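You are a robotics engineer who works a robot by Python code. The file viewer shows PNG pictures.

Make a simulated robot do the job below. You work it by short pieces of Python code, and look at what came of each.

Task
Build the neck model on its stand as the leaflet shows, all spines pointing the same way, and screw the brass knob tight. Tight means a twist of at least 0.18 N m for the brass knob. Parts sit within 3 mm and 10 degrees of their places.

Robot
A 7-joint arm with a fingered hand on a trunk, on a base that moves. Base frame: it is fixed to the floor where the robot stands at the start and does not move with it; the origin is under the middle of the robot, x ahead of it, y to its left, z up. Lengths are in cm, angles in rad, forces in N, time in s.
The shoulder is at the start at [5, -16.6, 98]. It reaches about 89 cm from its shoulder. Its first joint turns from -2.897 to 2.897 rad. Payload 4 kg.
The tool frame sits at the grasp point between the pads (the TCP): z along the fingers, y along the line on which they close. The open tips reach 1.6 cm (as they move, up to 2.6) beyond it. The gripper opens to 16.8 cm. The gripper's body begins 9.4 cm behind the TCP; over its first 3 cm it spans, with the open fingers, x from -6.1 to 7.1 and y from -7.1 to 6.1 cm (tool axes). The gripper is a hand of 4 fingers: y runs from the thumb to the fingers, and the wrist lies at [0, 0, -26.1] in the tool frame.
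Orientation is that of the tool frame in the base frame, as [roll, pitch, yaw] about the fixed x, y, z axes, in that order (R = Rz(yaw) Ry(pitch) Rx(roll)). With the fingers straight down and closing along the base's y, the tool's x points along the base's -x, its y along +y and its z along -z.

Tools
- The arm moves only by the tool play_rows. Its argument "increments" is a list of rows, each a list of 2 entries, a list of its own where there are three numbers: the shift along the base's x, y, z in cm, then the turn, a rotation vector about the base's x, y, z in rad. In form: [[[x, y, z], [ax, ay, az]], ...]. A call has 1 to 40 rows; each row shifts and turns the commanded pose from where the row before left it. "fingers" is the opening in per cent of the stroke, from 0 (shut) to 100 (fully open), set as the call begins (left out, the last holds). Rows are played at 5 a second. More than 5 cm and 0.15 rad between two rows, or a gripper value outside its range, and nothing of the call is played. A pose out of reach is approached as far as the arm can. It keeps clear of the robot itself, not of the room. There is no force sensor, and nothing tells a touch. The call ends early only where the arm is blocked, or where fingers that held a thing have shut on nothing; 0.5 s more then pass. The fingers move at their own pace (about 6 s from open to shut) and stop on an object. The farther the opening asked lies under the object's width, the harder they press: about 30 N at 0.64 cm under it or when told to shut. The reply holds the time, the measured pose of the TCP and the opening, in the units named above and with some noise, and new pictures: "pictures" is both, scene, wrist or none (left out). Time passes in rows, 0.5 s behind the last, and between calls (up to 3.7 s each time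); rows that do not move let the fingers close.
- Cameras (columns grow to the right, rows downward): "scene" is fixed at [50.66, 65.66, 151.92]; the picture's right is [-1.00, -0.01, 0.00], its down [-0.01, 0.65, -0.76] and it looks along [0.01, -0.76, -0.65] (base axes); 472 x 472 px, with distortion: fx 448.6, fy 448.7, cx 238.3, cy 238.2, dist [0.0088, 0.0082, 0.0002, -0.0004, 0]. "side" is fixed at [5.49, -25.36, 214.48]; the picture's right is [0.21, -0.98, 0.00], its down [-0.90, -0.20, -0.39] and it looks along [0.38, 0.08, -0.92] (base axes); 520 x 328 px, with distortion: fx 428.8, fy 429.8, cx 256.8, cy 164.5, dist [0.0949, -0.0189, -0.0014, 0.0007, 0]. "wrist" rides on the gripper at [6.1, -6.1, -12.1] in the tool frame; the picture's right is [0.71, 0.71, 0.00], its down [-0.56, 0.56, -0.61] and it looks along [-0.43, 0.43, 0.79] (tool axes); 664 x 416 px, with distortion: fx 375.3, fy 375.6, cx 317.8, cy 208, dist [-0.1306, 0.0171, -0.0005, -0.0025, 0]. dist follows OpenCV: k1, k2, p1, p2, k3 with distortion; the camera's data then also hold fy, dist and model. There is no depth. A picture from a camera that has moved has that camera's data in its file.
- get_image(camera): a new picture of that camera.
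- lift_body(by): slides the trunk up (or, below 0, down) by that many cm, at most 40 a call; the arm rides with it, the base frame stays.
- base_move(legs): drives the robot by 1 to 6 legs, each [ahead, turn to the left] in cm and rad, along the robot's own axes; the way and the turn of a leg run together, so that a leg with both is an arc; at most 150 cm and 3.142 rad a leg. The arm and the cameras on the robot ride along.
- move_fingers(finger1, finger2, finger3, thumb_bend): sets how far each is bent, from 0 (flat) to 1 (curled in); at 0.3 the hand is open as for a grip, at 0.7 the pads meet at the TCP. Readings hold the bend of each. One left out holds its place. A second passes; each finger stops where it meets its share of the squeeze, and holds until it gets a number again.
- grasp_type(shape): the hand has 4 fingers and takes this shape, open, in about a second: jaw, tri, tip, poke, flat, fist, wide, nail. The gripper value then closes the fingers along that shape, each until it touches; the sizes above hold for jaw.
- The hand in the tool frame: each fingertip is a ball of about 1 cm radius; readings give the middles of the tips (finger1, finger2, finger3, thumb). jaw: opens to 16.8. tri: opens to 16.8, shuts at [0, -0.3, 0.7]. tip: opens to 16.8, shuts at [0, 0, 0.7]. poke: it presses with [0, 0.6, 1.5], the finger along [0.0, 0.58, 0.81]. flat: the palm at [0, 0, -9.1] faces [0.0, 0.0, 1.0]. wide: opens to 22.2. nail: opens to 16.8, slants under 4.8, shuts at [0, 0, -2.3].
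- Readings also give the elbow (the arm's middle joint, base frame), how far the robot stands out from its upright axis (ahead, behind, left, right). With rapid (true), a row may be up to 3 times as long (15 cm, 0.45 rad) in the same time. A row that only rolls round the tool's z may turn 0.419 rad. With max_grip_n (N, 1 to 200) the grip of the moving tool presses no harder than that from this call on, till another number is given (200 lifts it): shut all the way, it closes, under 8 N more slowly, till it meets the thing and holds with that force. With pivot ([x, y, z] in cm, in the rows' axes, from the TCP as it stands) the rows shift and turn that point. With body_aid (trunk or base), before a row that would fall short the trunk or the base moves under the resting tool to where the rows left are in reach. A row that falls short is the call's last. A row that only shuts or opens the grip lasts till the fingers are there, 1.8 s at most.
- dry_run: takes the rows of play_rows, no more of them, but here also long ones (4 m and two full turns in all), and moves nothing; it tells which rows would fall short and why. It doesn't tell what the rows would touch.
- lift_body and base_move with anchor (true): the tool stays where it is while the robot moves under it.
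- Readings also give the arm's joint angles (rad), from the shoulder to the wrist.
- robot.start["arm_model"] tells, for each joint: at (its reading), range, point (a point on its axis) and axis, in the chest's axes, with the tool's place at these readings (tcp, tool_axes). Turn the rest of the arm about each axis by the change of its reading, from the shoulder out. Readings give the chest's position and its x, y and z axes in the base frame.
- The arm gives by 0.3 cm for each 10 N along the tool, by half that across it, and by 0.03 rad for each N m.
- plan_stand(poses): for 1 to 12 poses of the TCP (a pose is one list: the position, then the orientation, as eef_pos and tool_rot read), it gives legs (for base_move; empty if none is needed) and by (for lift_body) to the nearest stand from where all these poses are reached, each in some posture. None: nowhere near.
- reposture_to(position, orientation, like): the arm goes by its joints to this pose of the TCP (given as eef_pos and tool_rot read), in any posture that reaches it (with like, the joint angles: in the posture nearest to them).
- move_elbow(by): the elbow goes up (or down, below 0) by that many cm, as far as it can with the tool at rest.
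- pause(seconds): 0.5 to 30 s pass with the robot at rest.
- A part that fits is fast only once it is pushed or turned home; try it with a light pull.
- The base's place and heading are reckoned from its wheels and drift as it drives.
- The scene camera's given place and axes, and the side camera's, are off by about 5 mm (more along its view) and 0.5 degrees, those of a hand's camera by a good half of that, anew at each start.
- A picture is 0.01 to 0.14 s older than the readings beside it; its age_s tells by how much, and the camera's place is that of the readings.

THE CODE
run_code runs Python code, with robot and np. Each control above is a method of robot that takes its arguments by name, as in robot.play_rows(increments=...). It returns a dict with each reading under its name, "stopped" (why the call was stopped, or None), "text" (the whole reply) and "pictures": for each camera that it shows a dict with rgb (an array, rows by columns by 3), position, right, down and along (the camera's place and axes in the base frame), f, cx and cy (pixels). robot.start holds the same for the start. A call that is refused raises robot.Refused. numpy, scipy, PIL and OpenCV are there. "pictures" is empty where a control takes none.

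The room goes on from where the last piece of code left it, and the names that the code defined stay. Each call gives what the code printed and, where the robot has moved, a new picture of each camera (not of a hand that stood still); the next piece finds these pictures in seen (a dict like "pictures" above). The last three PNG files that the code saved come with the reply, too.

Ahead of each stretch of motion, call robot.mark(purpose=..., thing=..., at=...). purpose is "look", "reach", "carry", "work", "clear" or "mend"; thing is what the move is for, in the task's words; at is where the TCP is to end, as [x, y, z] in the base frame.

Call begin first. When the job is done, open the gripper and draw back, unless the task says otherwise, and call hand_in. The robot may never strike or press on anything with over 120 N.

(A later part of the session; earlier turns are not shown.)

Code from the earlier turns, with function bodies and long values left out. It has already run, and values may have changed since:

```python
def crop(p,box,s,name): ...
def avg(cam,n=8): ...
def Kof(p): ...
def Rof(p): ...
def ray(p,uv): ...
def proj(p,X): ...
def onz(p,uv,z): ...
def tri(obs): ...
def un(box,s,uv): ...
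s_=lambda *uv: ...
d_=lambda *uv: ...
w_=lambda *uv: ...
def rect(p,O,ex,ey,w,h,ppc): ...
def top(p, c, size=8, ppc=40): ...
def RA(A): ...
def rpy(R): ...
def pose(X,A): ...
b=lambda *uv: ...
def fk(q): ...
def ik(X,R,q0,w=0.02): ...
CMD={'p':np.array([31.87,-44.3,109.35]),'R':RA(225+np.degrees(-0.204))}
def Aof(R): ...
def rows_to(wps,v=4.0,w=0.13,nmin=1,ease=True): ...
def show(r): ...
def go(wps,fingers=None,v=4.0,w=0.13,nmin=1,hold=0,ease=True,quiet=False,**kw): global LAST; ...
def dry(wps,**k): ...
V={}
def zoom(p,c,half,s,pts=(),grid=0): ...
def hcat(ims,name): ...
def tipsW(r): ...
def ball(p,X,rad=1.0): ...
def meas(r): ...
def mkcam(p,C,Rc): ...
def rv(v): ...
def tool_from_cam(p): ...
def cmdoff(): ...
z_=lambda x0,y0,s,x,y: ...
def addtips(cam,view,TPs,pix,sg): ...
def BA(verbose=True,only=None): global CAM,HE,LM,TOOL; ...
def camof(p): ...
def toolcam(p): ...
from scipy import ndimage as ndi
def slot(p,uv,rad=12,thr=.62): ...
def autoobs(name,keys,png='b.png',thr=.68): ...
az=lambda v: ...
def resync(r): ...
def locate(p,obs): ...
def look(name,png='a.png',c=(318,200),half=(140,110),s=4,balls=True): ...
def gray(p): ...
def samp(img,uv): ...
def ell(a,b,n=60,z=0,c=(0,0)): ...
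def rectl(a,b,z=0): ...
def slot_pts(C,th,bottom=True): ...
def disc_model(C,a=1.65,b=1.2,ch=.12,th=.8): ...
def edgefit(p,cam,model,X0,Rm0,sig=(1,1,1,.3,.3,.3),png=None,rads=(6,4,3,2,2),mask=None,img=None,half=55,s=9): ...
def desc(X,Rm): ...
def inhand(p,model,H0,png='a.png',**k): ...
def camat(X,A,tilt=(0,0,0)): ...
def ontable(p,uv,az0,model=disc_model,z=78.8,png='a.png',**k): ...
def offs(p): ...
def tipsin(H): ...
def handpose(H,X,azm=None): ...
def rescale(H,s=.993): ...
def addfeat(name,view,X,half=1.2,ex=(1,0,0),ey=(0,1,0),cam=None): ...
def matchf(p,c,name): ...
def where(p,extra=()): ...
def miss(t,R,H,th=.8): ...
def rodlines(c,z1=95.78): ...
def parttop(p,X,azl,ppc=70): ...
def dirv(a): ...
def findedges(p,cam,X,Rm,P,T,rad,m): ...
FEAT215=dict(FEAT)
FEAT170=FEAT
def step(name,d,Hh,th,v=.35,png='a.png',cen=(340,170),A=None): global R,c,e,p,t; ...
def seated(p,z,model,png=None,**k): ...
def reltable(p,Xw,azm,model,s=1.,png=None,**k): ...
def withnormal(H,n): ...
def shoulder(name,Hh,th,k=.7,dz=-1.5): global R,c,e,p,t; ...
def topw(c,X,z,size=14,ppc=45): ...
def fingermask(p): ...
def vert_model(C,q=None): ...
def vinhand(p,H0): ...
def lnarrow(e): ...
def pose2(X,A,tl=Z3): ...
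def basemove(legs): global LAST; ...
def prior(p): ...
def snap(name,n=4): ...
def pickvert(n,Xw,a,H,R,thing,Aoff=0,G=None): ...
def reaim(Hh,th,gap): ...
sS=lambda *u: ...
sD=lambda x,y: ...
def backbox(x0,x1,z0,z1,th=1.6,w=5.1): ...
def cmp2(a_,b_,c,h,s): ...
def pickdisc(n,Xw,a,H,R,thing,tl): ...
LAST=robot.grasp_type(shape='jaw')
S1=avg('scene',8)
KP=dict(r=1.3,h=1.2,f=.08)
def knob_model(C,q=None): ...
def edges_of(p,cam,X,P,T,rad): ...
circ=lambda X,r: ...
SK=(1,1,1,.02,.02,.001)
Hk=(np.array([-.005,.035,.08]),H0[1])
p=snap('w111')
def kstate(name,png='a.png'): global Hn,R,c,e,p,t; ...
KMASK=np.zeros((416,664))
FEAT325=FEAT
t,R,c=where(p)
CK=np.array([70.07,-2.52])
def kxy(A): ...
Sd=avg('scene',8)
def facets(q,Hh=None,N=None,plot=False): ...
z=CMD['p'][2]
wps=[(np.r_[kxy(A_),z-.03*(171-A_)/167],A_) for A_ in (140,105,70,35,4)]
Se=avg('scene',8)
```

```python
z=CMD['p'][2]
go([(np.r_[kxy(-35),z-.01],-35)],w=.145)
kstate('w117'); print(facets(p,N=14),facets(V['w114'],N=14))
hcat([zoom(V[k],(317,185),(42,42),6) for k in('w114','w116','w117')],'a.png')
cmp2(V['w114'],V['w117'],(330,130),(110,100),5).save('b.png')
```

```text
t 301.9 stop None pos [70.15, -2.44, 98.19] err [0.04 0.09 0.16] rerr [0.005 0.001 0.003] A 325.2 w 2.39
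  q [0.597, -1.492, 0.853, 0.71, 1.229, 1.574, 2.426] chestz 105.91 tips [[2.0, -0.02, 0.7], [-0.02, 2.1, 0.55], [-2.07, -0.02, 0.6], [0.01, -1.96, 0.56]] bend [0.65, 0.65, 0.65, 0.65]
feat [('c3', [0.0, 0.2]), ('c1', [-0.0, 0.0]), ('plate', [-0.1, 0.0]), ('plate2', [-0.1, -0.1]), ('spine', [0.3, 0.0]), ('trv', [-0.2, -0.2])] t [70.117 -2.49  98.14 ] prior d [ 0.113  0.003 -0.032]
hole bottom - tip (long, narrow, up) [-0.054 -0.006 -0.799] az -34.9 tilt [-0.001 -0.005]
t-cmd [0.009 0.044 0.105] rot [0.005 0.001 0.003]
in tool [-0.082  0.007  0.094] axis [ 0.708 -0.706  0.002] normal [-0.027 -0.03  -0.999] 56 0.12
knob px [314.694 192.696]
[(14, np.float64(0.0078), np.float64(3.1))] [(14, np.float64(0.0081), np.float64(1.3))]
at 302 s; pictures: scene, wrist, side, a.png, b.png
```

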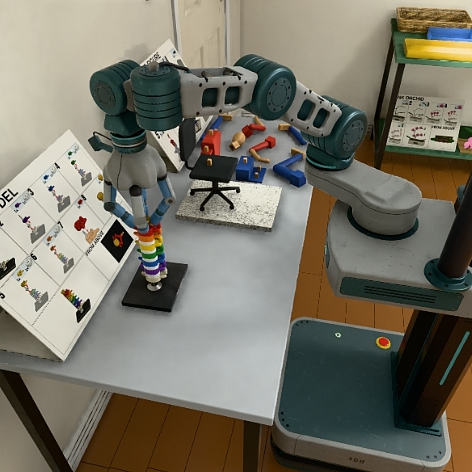

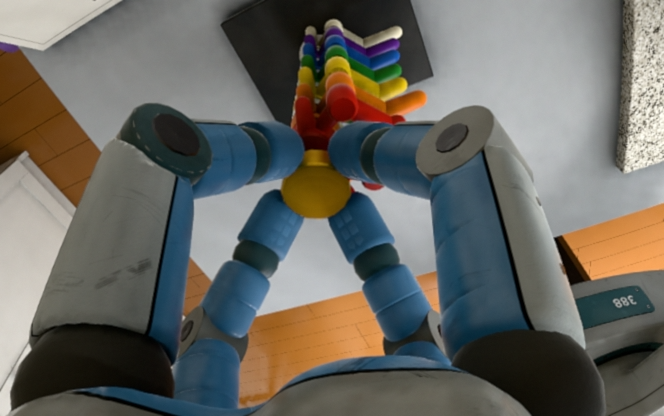

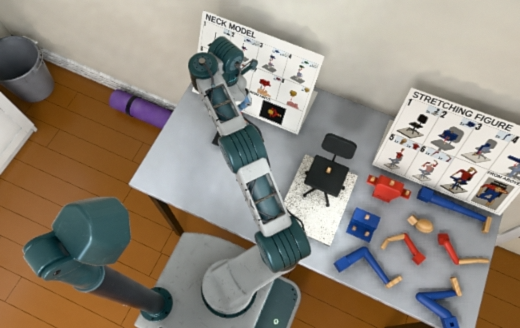

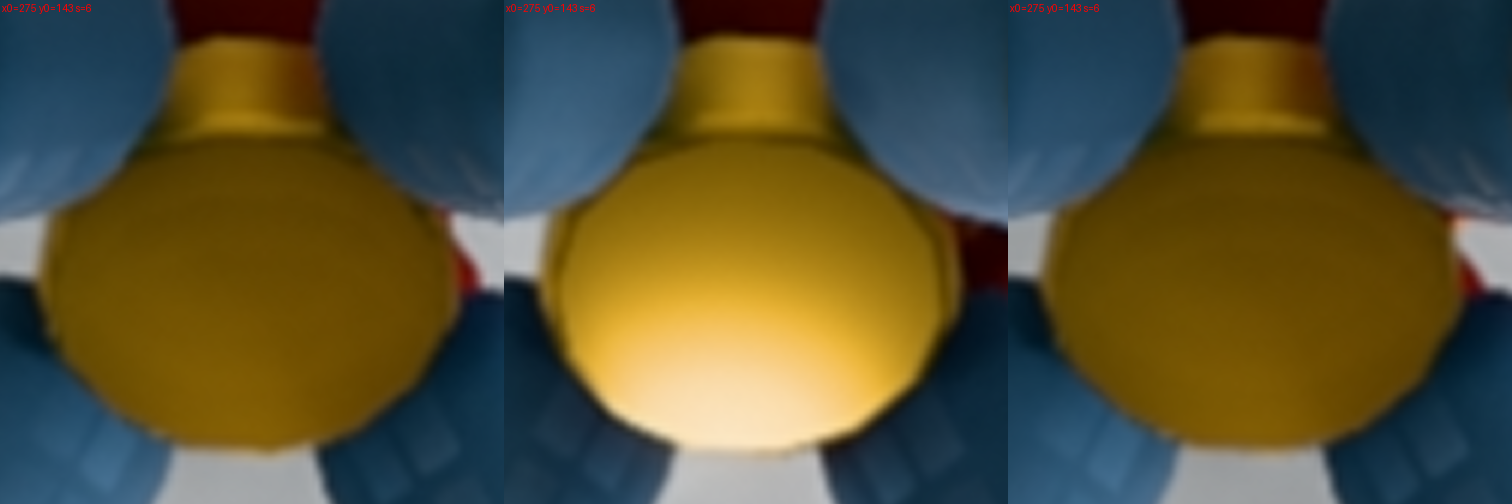

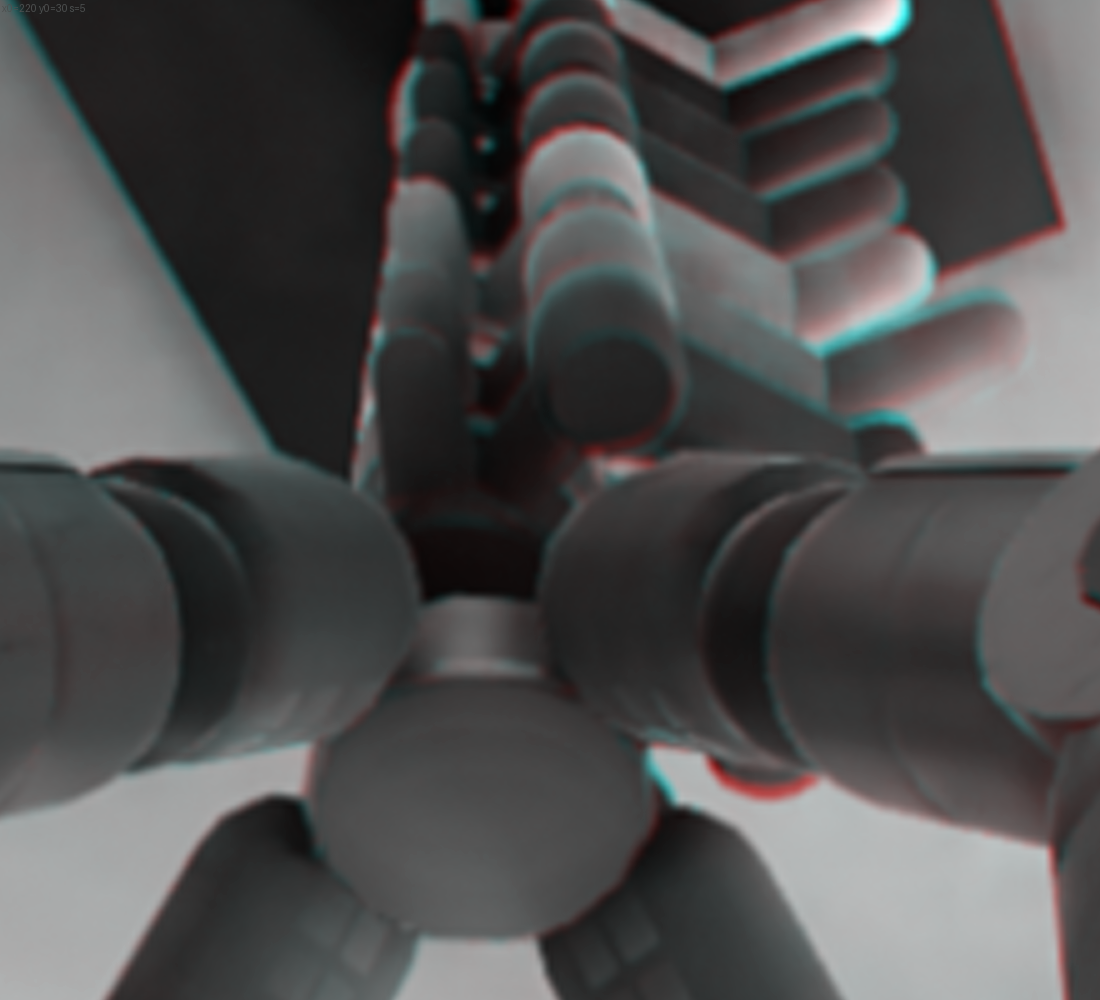

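```python
def roll(dA,w=.35,pre=0,**kw):
    global LAST
    n=1
    while True:
        wt=np.array([min(1,(i+1)/3,(n-i)/3) for i in range(n)])
        if abs(np.radians(dA))*wt.max()/wt.sum()<=w: break
        n+=1
    rows=[[[0,0,0],[0,0,0]]]*pre+[[[0,0,0],[0,0,float(np.radians(dA)*k/wt.sum())]] for k in wt]
    tx=robot.dry_run(increments=rows)['text']; assert tx.startswith('every row'),tx
    r=robot.play_rows(increments=rows,**kw); LAST=r
    if r['stopped']: print(r['text']); resync(r)
    else: CMD['A']+=dA; CMD['R']=rv(CMD['tilt'])@RA(CMD['A'])
    show(r)
roll(360,w=.33,pre=1,fingers=26)
kstate('w118'); print(facets(p,N=14))
Hn=inhand(p,knob_model,Hk,png='b.png',rads=(4,3,2,2),sig=SK); print(t+R@Hn[0])
```

```text
t 308.3 stop None pos [70.07, -2.43, 98.13] err [-0.04  0.1   0.1 ] rerr [0.002 0.004 0.   ] A 325.0 w 4.33
  q [0.792, -1.534, 0.771, 0.853, -0.07, 1.518, -2.712] chestz 105.88 tips [[3.18, 0.06, 0.7], [-0.02, 3.12, 0.73], [-3.22, 0.1, 0.67], [-0.02, -3.2, 0.66]] bend [0.59, 0.6, 0.59, 0.6]
feat [('c3', [0.0, 0.3]), ('c1', [0.1, 0.2]), ('plate', [0.1, 0.0]), ('plate2', [0.0, -0.0]), ('trv', [-0.1, -0.3])] t [70.044 -2.53  98.073] prior d [ 0.116 -0.021 -0.021]
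hole bottom - tip (long, narrow, up) [ 0.02   0.055 -0.866] az -34.9 tilt [ 0.004 -0.001]
t-cmd [-0.064  0.003  0.038] rot [0.002 0.005 0.002]
in tool [-0.006 -0.087 -0.1  ] axis [ 0.708 -0.704 -0.057] normal [-0.013  0.068 -0.998] 57 0.14
knob px [314.3   193.146]
[(14, np.float64(0.0133), np.float64(0.6))]
in tool [-0.032 -0.089 -0.075] axis [ 0.707 -0.705 -0.053] normal [-0.032  0.042 -0.999] 89 0.2
[70.126 -2.483 98.147]
at 308 s; pictures: scene, wrist, side, a.png, b.png
```

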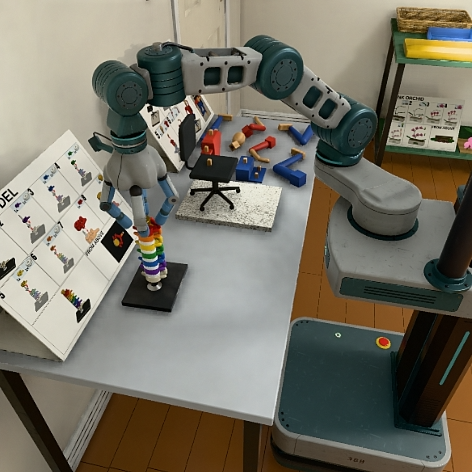

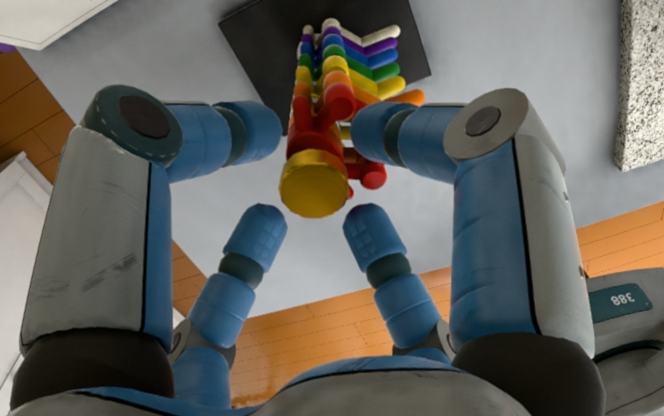

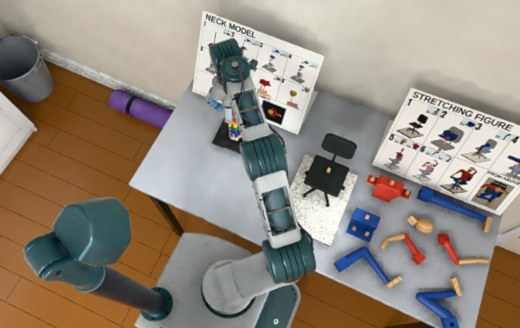

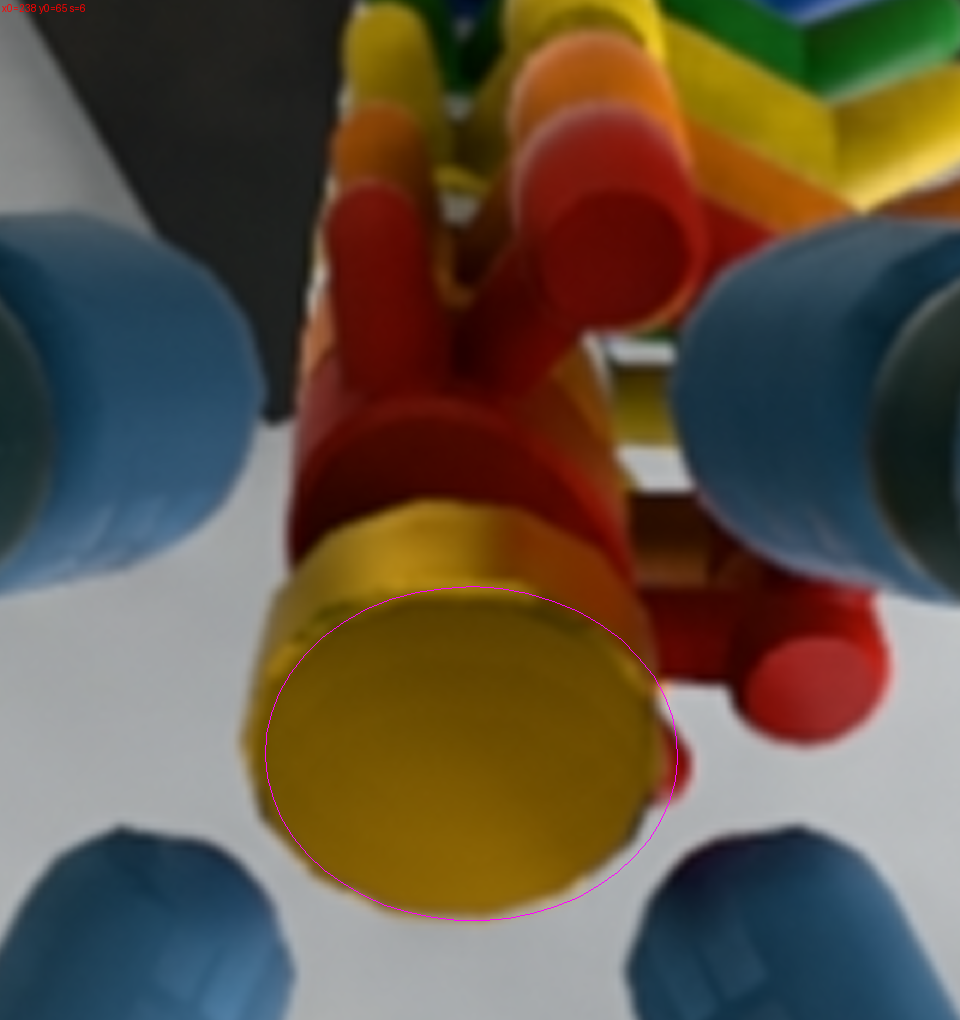

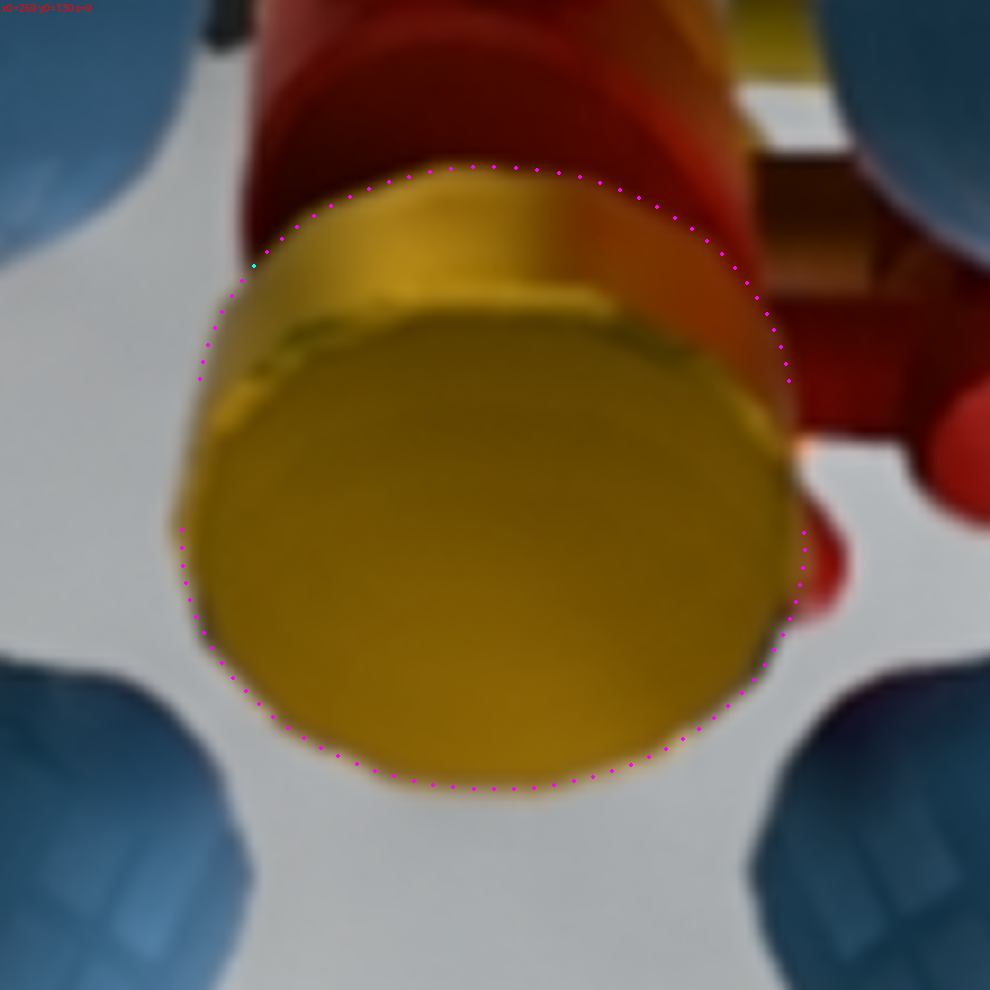

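```python
CK=CK+[.015,.05]
z=CMD['p'][2]+.06
go([(np.r_[kxy(325),z],325)],fingers=0,hold=1,max_grip_n=8); assert 2.2<LAST['grip_width']<2.9
p=snap('w119'); print(facets(p,N=14))
wps=[(np.r_[kxy(A_),z-.08*(325-A_)/347],A_) for A_ in np.linspace(325,-22,12)[1:]]
rows,Q=rows_to(wps,w=.21); print(len(rows),robot.dry_run(increments=rows)['text'])
go(wps,w=.21,rapid=True)
kstate('w120'); print(facets(p,N=14))
Se=avg('scene',8); cmp2(S1,Se,(152,275),(45,50),9).save('b.png')
hcat([zoom(V[k],(317,185),(42,42),7) for k in('w119','w120')],'a.png')
```

```text
t 310.4 stop None pos [70.11, -2.39, 98.11] err [-0.01  0.09  0.02] rerr [0.001 0.005 0.   ] A 325.0 w 2.29
  q [0.787, -1.531, 0.771, 0.852, -0.07, 1.522, -2.709] chestz 105.87 tips [[2.12, -0.02, 0.71], [0.08, 2.05, 0.66], [-2.1, 0.01, 0.73], [0.01, -2.1, 0.62]] bend [0.65, 0.65, 0.65, 0.64]
[(14, np.float64(0.0088), np.float64(3.8))]
31 every row is in reach
fingertips at the last pose, as now bent (base frame): [[70.9, -4.3, 97.5], [68.1, -3.2, 97.5], [69.3, -0.5, 97.5], [72.0, -1.6, 97.6]]
t 317.1 stop None pos [70.08, -2.45, 98.06] err [-0.05  0.02  0.05] rerr [ 0.001  0.004 -0.003] A 337.8 w 2.28
  q [0.613, -1.506, 0.845, 0.724, 1.155, 1.576, 2.274] chestz 105.84 tips [[2.12, -0.02, 0.71], [-0.02, 2.12, 0.62], [-2.1, 0.01, 0.73], [0.01, -2.1, 0.62]] bend [0.65, 0.65, 0.65, 0.64]
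feat [('c1', [-0.1, -0.3]), ('plate', [-0.0, 0.1]), ('plate2', [0.0, 0.1])] t [70.062 -2.474 97.995] prior d [0.06  0.001 0.006]
hole bottom - tip (long, narrow, up) [ 0.007  0.004 -0.943] az -22.3 tilt [ 0.002 -0.001]
t-cmd [-0.063  0.001 -0.019] rot [ 0.001  0.004 -0.004]
in tool [-0.071 -0.04   0.06 ] axis [ 0.708 -0.706  0.013] normal [-0.026 -0.045 -0.999] 56 0.24
knob px [314.04  192.358]
[(14, np.float64(0.0084), np.float64(2.3))]
at 317 s; pictures: scene, wrist, side, b.png, a.png
```

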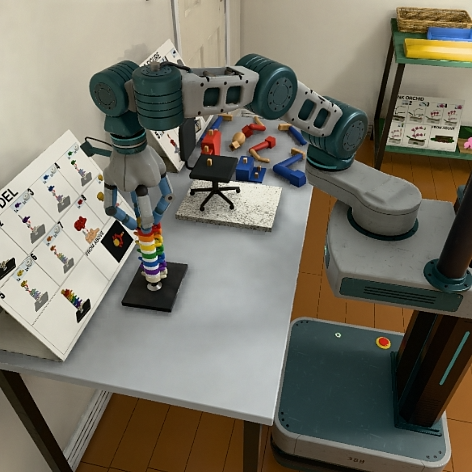

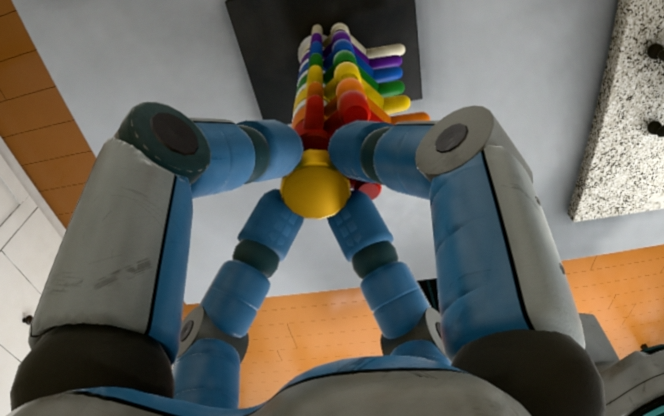

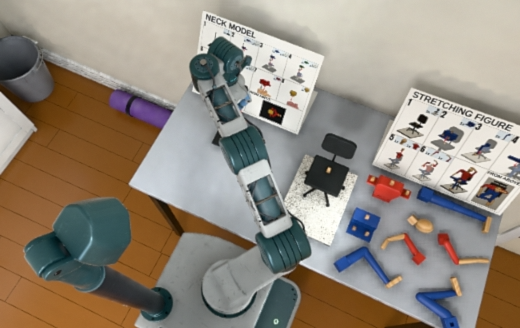

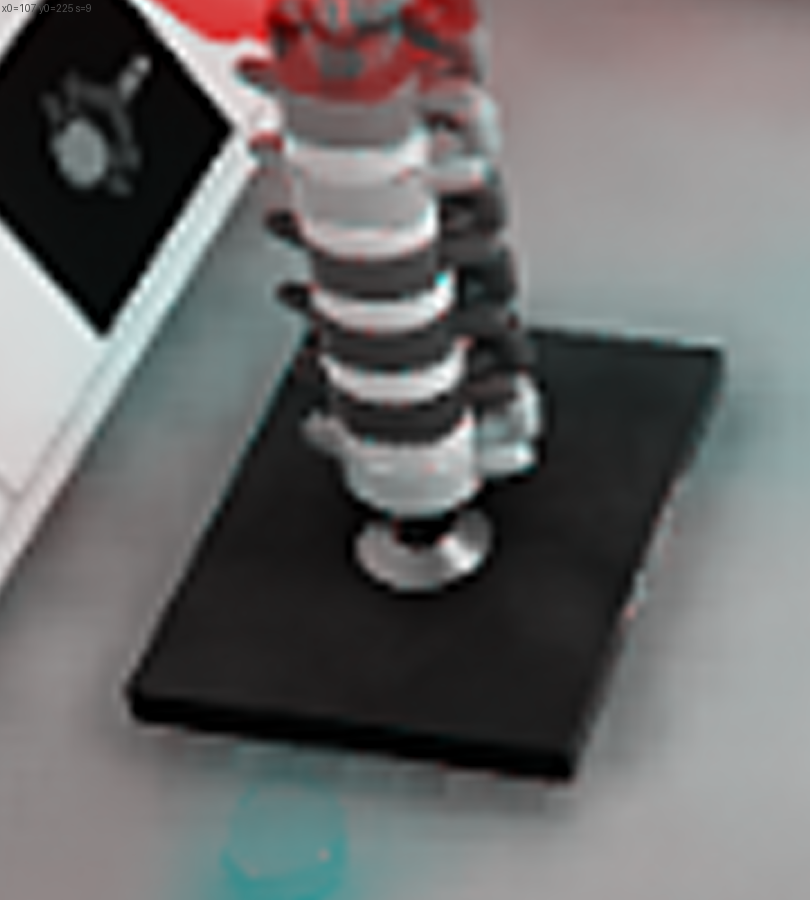

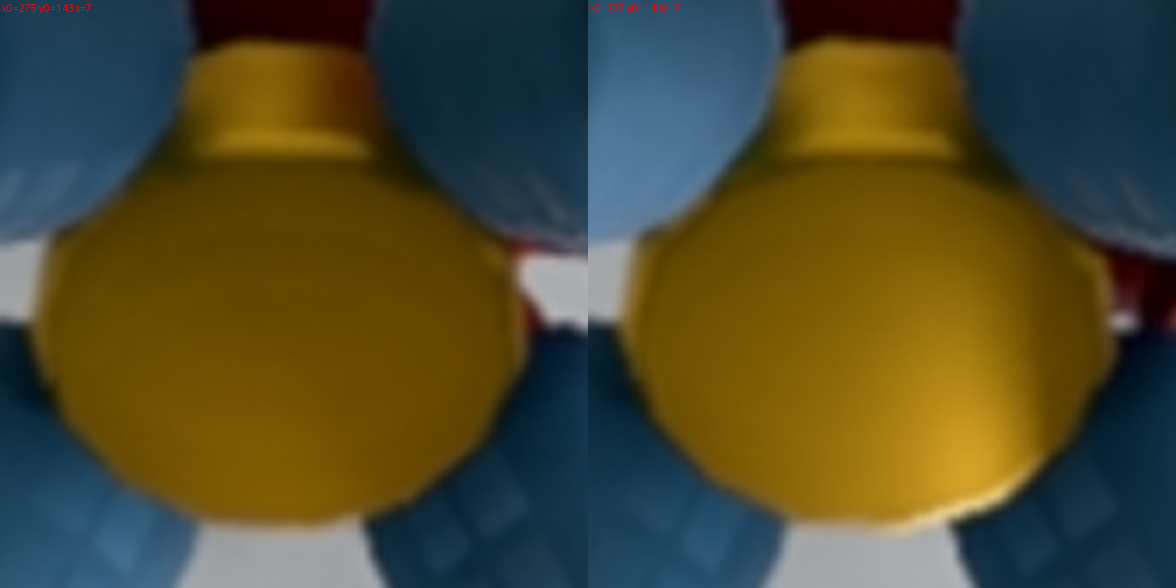

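```python
roll(347,w=.33,pre=1,fingers=26)
kstate('w121',None); print(facets(p,N=14))
Hn=inhand(p,knob_model,Hk,png=None,rads=(4,3,2,2),sig=SK); print(t+R@Hn[0])
z=CMD['p'][2]-.04
go([(np.r_[kxy(325),z],325)],fingers=0,hold=1,max_grip_n=8); assert 2.2<LAST['grip_width']<2.9
kstate('w122',None); print(facets(p,N=14))
def turn(A2,feed=.12,w=.145,**kw):
    A0=CMD['A']; z=CMD['p'][2]; n=max(2,int(abs(A2-A0)/30)+2)
    wps=[(np.r_[kxy(A_),z-feed*(A0-A_)/360],A_) for A_ in np.linspace(A0,A2,n)[1:]]
    rows,Q=rows_to(wps,w=w); tx=robot.dry_run(increments=rows)['text']; assert tx.startswith('every row'),tx
    if w>.149: kw['rapid']=True
    go(wps,w=w,**kw)
turn(209.3)
FEAT=FEAT215
kstate('w123',None); print(facets(p,N=14))
Se=avg('scene',8); cmp2(S1,Se,(152,275),(45,50),9).save('b.png')
hcat([zoom(V[k],(317,185),(42,42),6) for k in('w121','w122','w123')],'a.png')
```

```text
t 323.0 stop None pos [70.18, -2.43, 98.29] err [0.05 0.04 0.28] rerr [0.004 0.001 0.   ] A 325.0 w 4.29
  q [0.56, -1.145, 0.831, 0.742, -1.257, 1.566, -1.682] chestz 105.75 tips [[3.09, -0.01, 0.7], [0.02, 3.15, 0.74], [-3.18, 0.09, 0.63], [0.0, -3.17, 0.71]] bend [0.6, 0.59, 0.59, 0.6]
feat [('c3', [0.2, 0.5]), ('c1', [0.1, -0.2]), ('plate', [-0.0, 0.0]), ('plate2', [-0.0, -0.1]), ('trv', [-0.1, -0.2])] t [70.085 -2.471 98.199] prior d [ 0.03   0.022 -0.092]
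hole bottom - tip (long, narrow, up) [-0.013 -0.016 -0.739] az -34.9 tilt [ 0.002 -0.004]
t-cmd [-0.04   0.004  0.185] rot [0.004 0.003 0.003]
in tool [ 0.018 -0.038  0.09 ] axis [ 0.707 -0.705 -0.059] normal [-0.038  0.045 -0.998] 57 0.1
knob px [315.676 190.653]
[(14, np.float64(0.011), np.float64(-11.3))]
in tool [ 0.013 -0.039  0.096] axis [ 0.707 -0.705 -0.056] normal [-0.039  0.04  -0.998] 87 0.11
[70.125 -2.477 98.103]
t 324.3 stop None pos [70.18, -2.39, 98.19] err [0.06 0.09 0.22] rerr [ 0.005  0.001 -0.002] A 324.9 w 2.25
  q [0.562, -1.147, 0.833, 0.74, -1.257, 1.566, -1.679] chestz 105.75 tips [[2.1, -0.05, 0.7], [-0.01, 2.0, 0.72], [-2.06, 0.01, 0.6], [0.02, -1.99, 0.53]] bend [0.65, 0.64, 0.65, 0.64]
feat [('c3', [0.2, 0.3]), ('c1', [0.1, -0.2]), ('plate', [-0.0, 0.1]), ('plate2', [0.1, 0.0]), ('trv', [-0.2, -0.2])] t [70.096 -2.462 98.116] prior d [ 0.088  0.049 -0.043]
hole bottom - tip (long, narrow, up) [-0.023 -0.025 -0.823] az -35.2 tilt [ 0.002 -0.003]
t-cmd [-0.027  0.022  0.141] rot [ 0.003  0.004 -0.002]
in tool [-0.033  0.024  0.134] axis [ 0.708 -0.706 -0.009] normal [-0.006  0.007 -1.   ] 57 0.19
knob px [315.896 191.633]
[(14, np.float64(0.0098), np.float64(-9.9))]
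t 327.8 stop None pos [70.16, -2.4, 98.17] err [0.1  0.1  0.23] rerr [0.003 0.    0.002] A 209.4 w 2.28
  q [0.827, -1.532, 0.834, 0.744, -0.325, 1.562, -0.471] chestz 105.8 tips [[2.1, -0.05, 0.7], [-0.01, 2.0, 0.72], [-2.06, 0.01, 0.6], [-0.01, -2.15, 0.54]] bend [0.65, 0.65, 0.65, 0.64]
feat [('c2', [0.0, -0.1]), ('c4', [0.1, 0.2])] t [69.996 -2.434 98.118] prior d [-0.005  0.057 -0.011]
hole bottom - tip (long, narrow, up) [ 0.037 -0.076 -0.821] az -150.7 tilt [ 0.002 -0.002]
t-cmd [-0.06   0.064  0.181] rot [0.004 0.001 0.001]
in tool [-0.06   0.01   0.175] axis [ 0.708 -0.706  0.009] normal [-0.003 -0.016 -1.   ] 58 0.2
knob px [315.172 191.206]
[(14, np.float64(0.0095), np.float64(-9.6))]
at 328 s; pictures: scene, wrist, side, b.png, a.png
```

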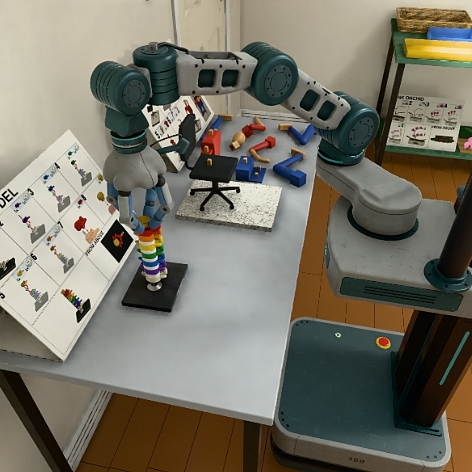

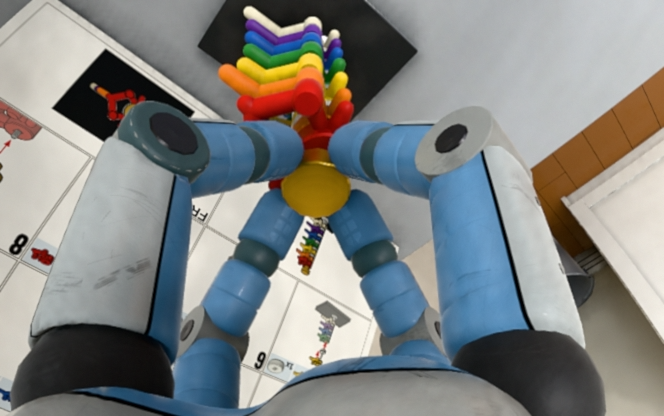

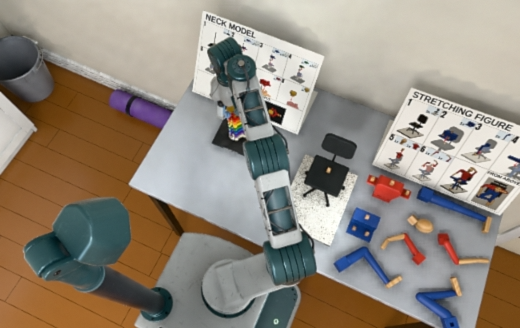

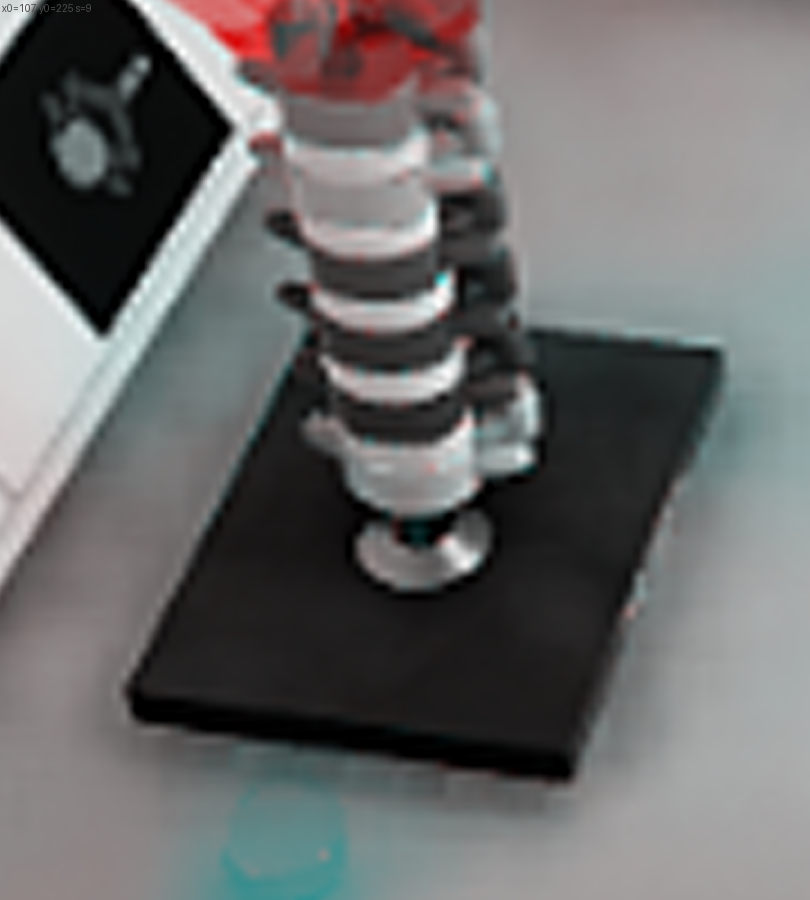

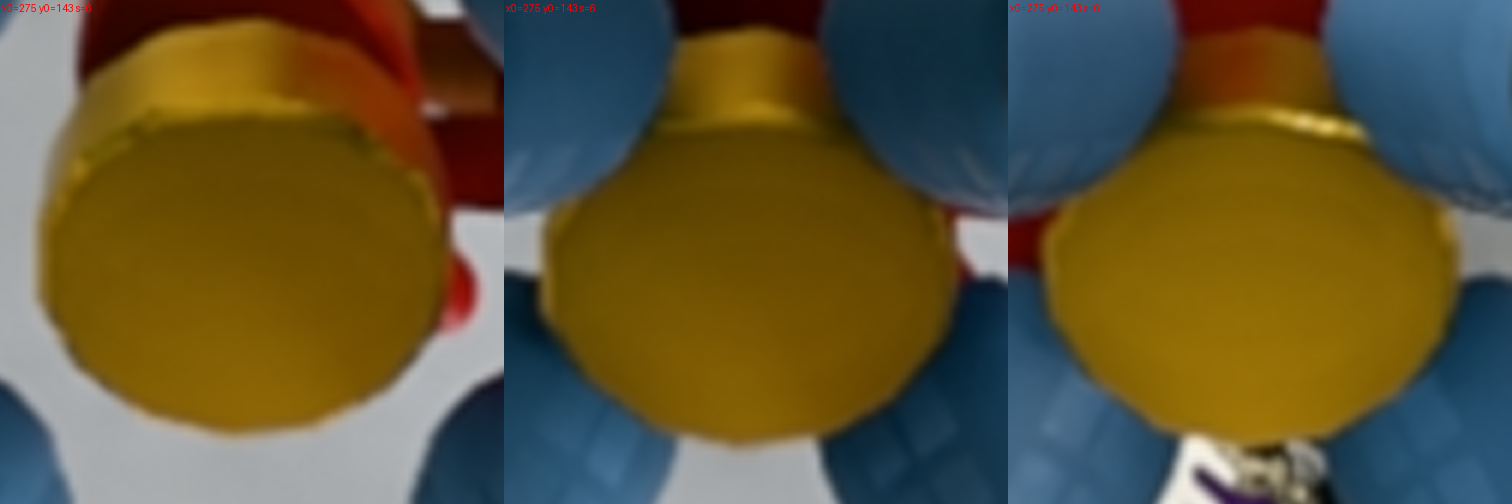

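```python
FEAT={}; FEATR=FEAT; c=CAM['w118']
addfeat('c1','w118',FEAT325['c1'][2],half=.7); addfeat('c3','w118',FEAT325['c3'][2],half=.8)
addfeat('plate','w118',FEAT325['plate'][2],half=1.); addfeat('plate2','w118',FEAT325['plate2'][2],half=1.)
addfeat('pil','w118',onz(c,[340,104],95.95),half=.62)
addfeat('pilfar','w118',onz(c,[373,181],95.95),half=.7)
addfeat('trv','w118',onz(c,[300,101],95.3),half=.5)
addfeat('rim','w118',onz(c,[310,133],95.95),half=.4)
def kz(name):
    q=V[name]; t,R,c=where(q)
    X,Rm,i=edgefit(q,c,knob_model,np.array([70.1,-2.48,98.1]),np.eye(3),sig=(.0005,.3,1,.001,.001,.001),rads=(4,3,2,2),mask=KMASK)
    d=X-[70.1,-2.48,0]; al=d@dirv(q['cmd']['A']); print(name,X,'z on axis %.3f'%(X[2]-al*1.4),i['med'])
for k in('w113','w114','w117','w118','w119','w121','w122'): kz(k)
hcat([zoom(V[k],(330,160),(65,70),5) for k in('w118','w121')],'a.png')
```

```text
feat [('c1', [-0.0, 0.0]), ('c3', [-0.1, -0.1]), ('plate', [-0.0, -0.0]), ('plate2', [0.1, 0.1]), ('pil', [0.0, 0.4]), ('trv', [-0.0, -0.4])] t [70.097 -2.504 98.406] prior d [ 0.121 -0.034  0.039]
w113 [70.1   -2.508 98.39 ] z on axis 98.368 0.29
feat [('c1', [-0.1, 0.0]), ('c3', [0.1, -0.1]), ('plate', [-0.1, -0.0]), ('plate2', [0.1, 0.1]), ('pil', [-0.0, 0.1]), ('trv', [0.0, -0.1])] t [70.13  -2.475 98.221] prior d [ 0.061 -0.002 -0.039]
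w114 [70.1   -2.458 98.177] z on axis 98.195 0.3
feat [('c1', [-0.0, 0.0]), ('c3', [-0.1, 0.0]), ('plate', [-0.0, 0.0]), ('plate2', [0.0, 0.1]), ('pil', [-0.3, -0.5]), ('trv', [0.3, 0.4])] t [70.13  -2.487 98.104] prior d [ 0.126  0.006 -0.068]
w117 [70.1   -2.431 98.024] z on axis 98.063 0.2
feat [('c1', [0.0, 0.1]), ('c3', [0.0, 0.2]), ('plate', [0.0, 0.0]), ('plate2', [0.1, 0.0]), ('pil', [-0.1, -0.1]), ('pilfar', [0.0, -0.0]), ('trv', [0.1, -0.3]), ('rim', [-0.1, 0.1])] t [70.042 -2.53  98.075] prior d [ 0.114 -0.02  -0.018]
w118 [70.1   -2.454 98.054] z on axis 98.074 0.19
feat [('c1', [-0.0, 0.1]), ('c3', [-0.1, 0.1]), ('plate', [0.0, 0.1]), ('plate2', [0.0, 0.1]), ('pil', [-0.2, -0.3]), ('trv', [0.1, 0.1])] t [70.075 -2.489 98.044] prior d [ 0.105 -0.018 -0.028]
w119 [70.1   -2.447 98.039] z on axis 98.066 0.19
feat [('c1', [0.1, -0.2]), ('c3', [0.1, 0.4]), ('plate', [-0.0, 0.0]), ('plate2', [0.0, 0.1]), ('pil', [-0.2, -0.3]), ('pilfar', [0.1, -0.3]), ('trv', [0.3, 0.0]), ('rim', [-0.3, 0.4])] t [70.09  -2.475 98.19 ] prior d [ 0.036  0.019 -0.101]
w121 [70.1   -2.458 97.993] z on axis 98.011 0.2
feat [('c1', [0.1, -0.2]), ('c3', [-0.0, 0.4]), ('plate', [-0.0, 0.2]), ('plate2', [0.1, 0.1]), ('pil', [-0.5, -0.4]), ('trv', [0.4, 0.1])] t [70.126 -2.475 98.08 ] prior d [ 0.118  0.036 -0.079]
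w122 [70.1   -2.448 97.948] z on axis 97.974 0.21
at 328 s; pictures: a.png
```

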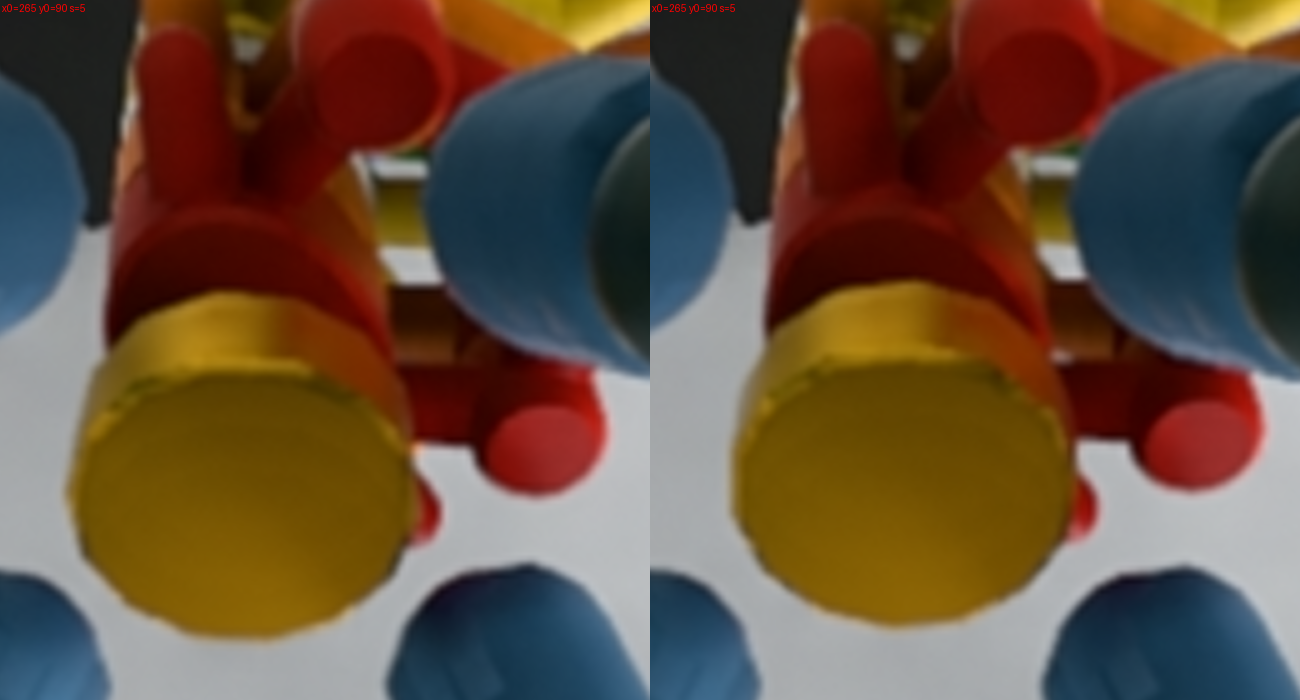

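```python
turn(-35,feed=0.0,w=.2)
FEAT=FEATR
kstate('w124',None); print(facets(p,N=14)); kz('w124')
Se=avg('scene',8); cmp2(S1,Se,(152,275),(45,50),9).save('b.png')
hcat([zoom(V[k],(317,185),(42,42),6) for k in('w122','w123','w124')],'a.png')
```

```text
t 333.2 stop None pos [70.02, -2.38, 98.13] err [-0.1   0.1   0.19] rerr [ 0.005  0.    -0.001] A 325.0 w 2.18
  q [0.588, -1.487, 0.853, 0.712, 1.246, 1.574, 2.416] chestz 105.95 tips [[2.01, 0.02, 0.77], [-0.01, 2.0, 0.72], [-2.06, 0.01, 0.6], [0.08, -2.06, 0.71]] bend [0.65, 0.65, 0.65, 0.65]
feat [('c1', [0.9, -1.8]), ('c3', [-0.3, 1.0]), ('plate', [-0.2, 0.8]), ('plate2', [-0.2, 0.7]), ('pil', [-0.4, -0.9]), ('trv', [0.2, 0.4])] t [70.12  -2.458 98.011] prior d [ 0.225  0.009 -0.121]
hole bottom - tip (long, narrow, up) [-0.047 -0.035 -0.928] az -35.3 tilt [ 0.001 -0.003]
t-cmd [-0.002  0.026  0.075] rot [ 0.004  0.003 -0.004]
in tool [-0.068  0.021  0.227] axis [ 0.708 -0.706  0.007] normal [-0.003 -0.013 -1.   ] 58 0.19
knob px [315.24  190.719]
[(14, np.float64(0.013), np.float64(-8.7))]
feat [('c1', [0.9, -1.8]), ('c3', [-0.3, 1.0]), ('plate', [-0.2, 0.8]), ('plate2', [-0.2, 0.7]), ('pil', [-0.4, -0.9]), ('trv', [0.2, 0.4])] t [70.12  -2.458 98.011] prior d [ 0.225  0.009 -0.121]
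w124 [70.1   -2.403 97.818] z on axis 97.880 0.19
at 333 s; pictures: scene, wrist, side, b.png, a.png
```

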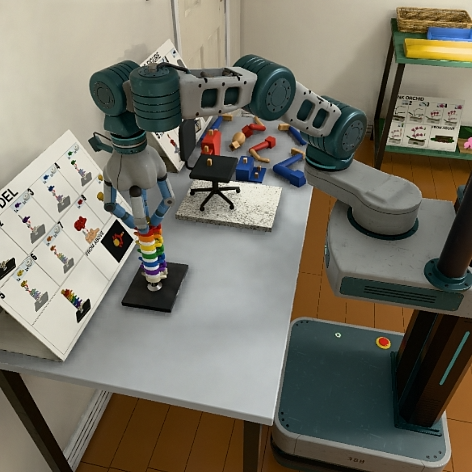

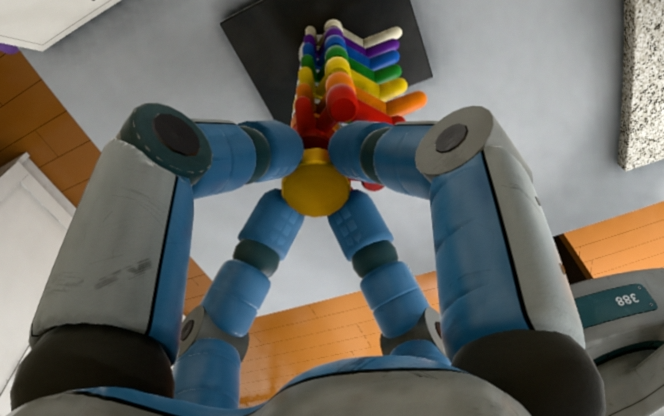

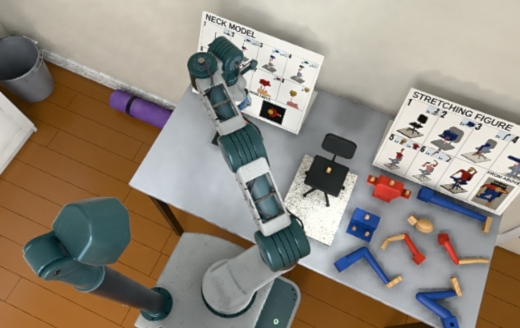

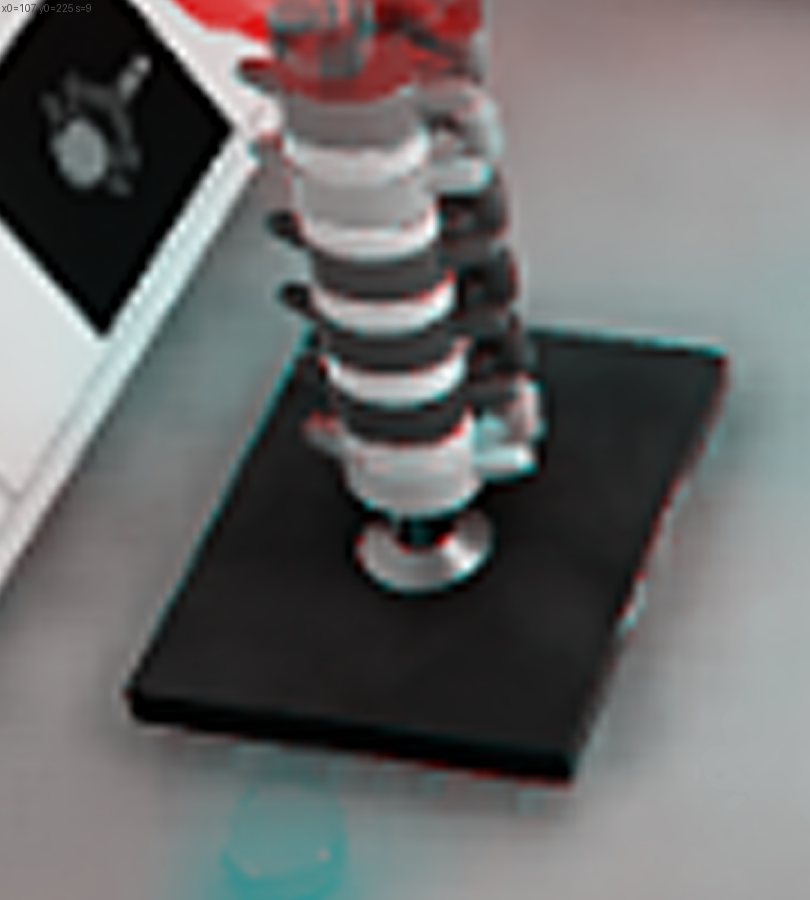

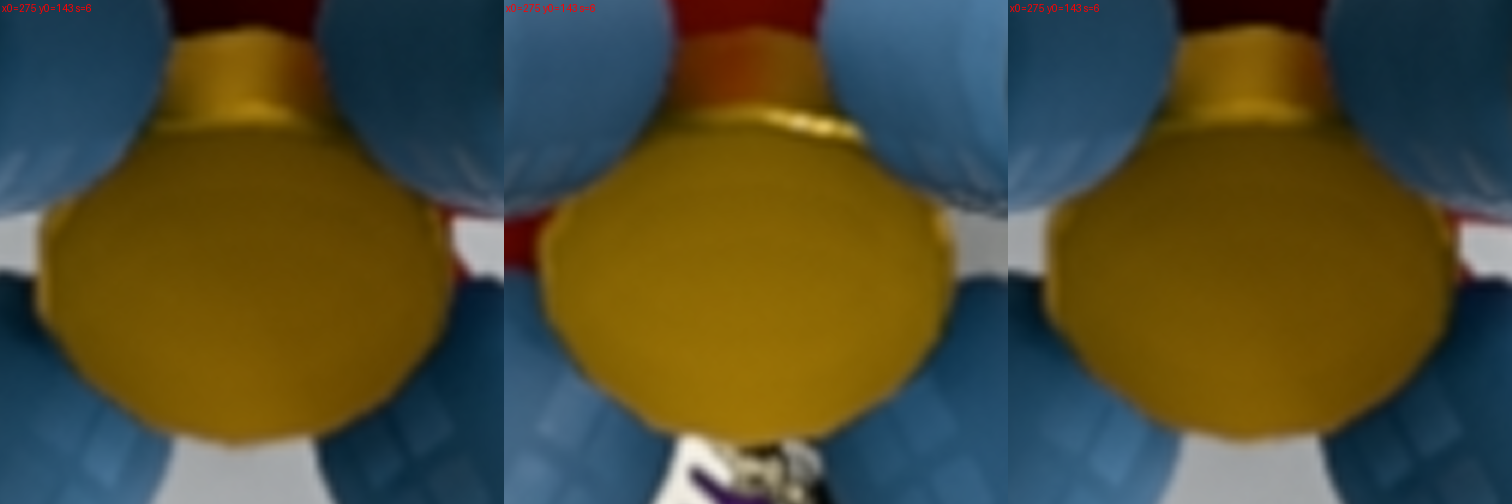

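```python
roll(360,w=.33,pre=1,fingers=26)
FEATP={k:FEATR[k] for k in('plate','plate2')}
FEAT=FEATP
kstate('w125',None); print(facets(p,N=14))
FEAT=FEATR; kz('w125')
Hn=inhand(p,knob_model,Hk,png=None,rads=(4,3,2,2),sig=(1,1,1,.001,.001,.001)); print(t+R@Hn[0])
Se=avg('scene',8); cmp2(S1,Se,(152,275),(45,50),9).save('b.png')
hcat([zoom(V[k],(330,160),(65,70),5) for k in('w121','w125')],'a.png')
```

```text
t 339.6 stop None pos [70.05, -2.37, 98.25] err [-0.07  0.11  0.31] rerr [ 0.002  0.007 -0.002] A 324.9 w 4.28
  q [0.82, -1.538, 0.82, 0.778, -0.227, 1.546, -2.576] chestz 106.09 tips [[3.18, 0.02, 0.79], [-0.02, 3.21, 0.69], [-3.14, -0.06, 0.79], [0.02, -3.14, 0.7]] bend [0.59, 0.59, 0.59, 0.6]
feat [('plate', [-0.1, -0.1]), ('plate2', [0.0, 0.1])] t [70.064 -2.519 98.094] prior d [ 0.052 -0.003 -0.03 ]
hole bottom - tip (long, narrow, up) [ 0.006  0.039 -0.845] az -35.2 tilt [ 0.005 -0.002]
t-cmd [-0.059 -0.035  0.158] rot [ 0.002  0.007 -0.002]
in tool [-0.1    0.021  0.066] axis [ 0.707 -0.704 -0.073] normal [-0.034  0.068 -0.997] 56 0.19
knob px [314.612 193.572]
[(14, np.float64(0.0113), np.float64(-8.9))]
feat [('c1', [0.9, -1.8]), ('c3', [-0.3, 0.9]), ('plate', [-0.2, 0.6]), ('plate2', [-0.2, 0.6]), ('pil', [-0.3, -0.3]), ('pilfar', [1.0, -0.7]), ('trv', [0.2, 0.8]), ('rim', [-0.9, -0.1])] t [70.149 -2.547 98.042] prior d [ 0.137 -0.031 -0.082]
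w125 [70.1   -2.424 97.879] z on axis 97.923 0.2
in tool [-0.133  0.031  0.178] axis [ 0.708 -0.706 -0.002] normal [-0.001  0.002 -1.   ] 87 0.21
[70.009 -2.393 97.917]
at 340 s; pictures: scene, wrist, side, b.png, a.png
```

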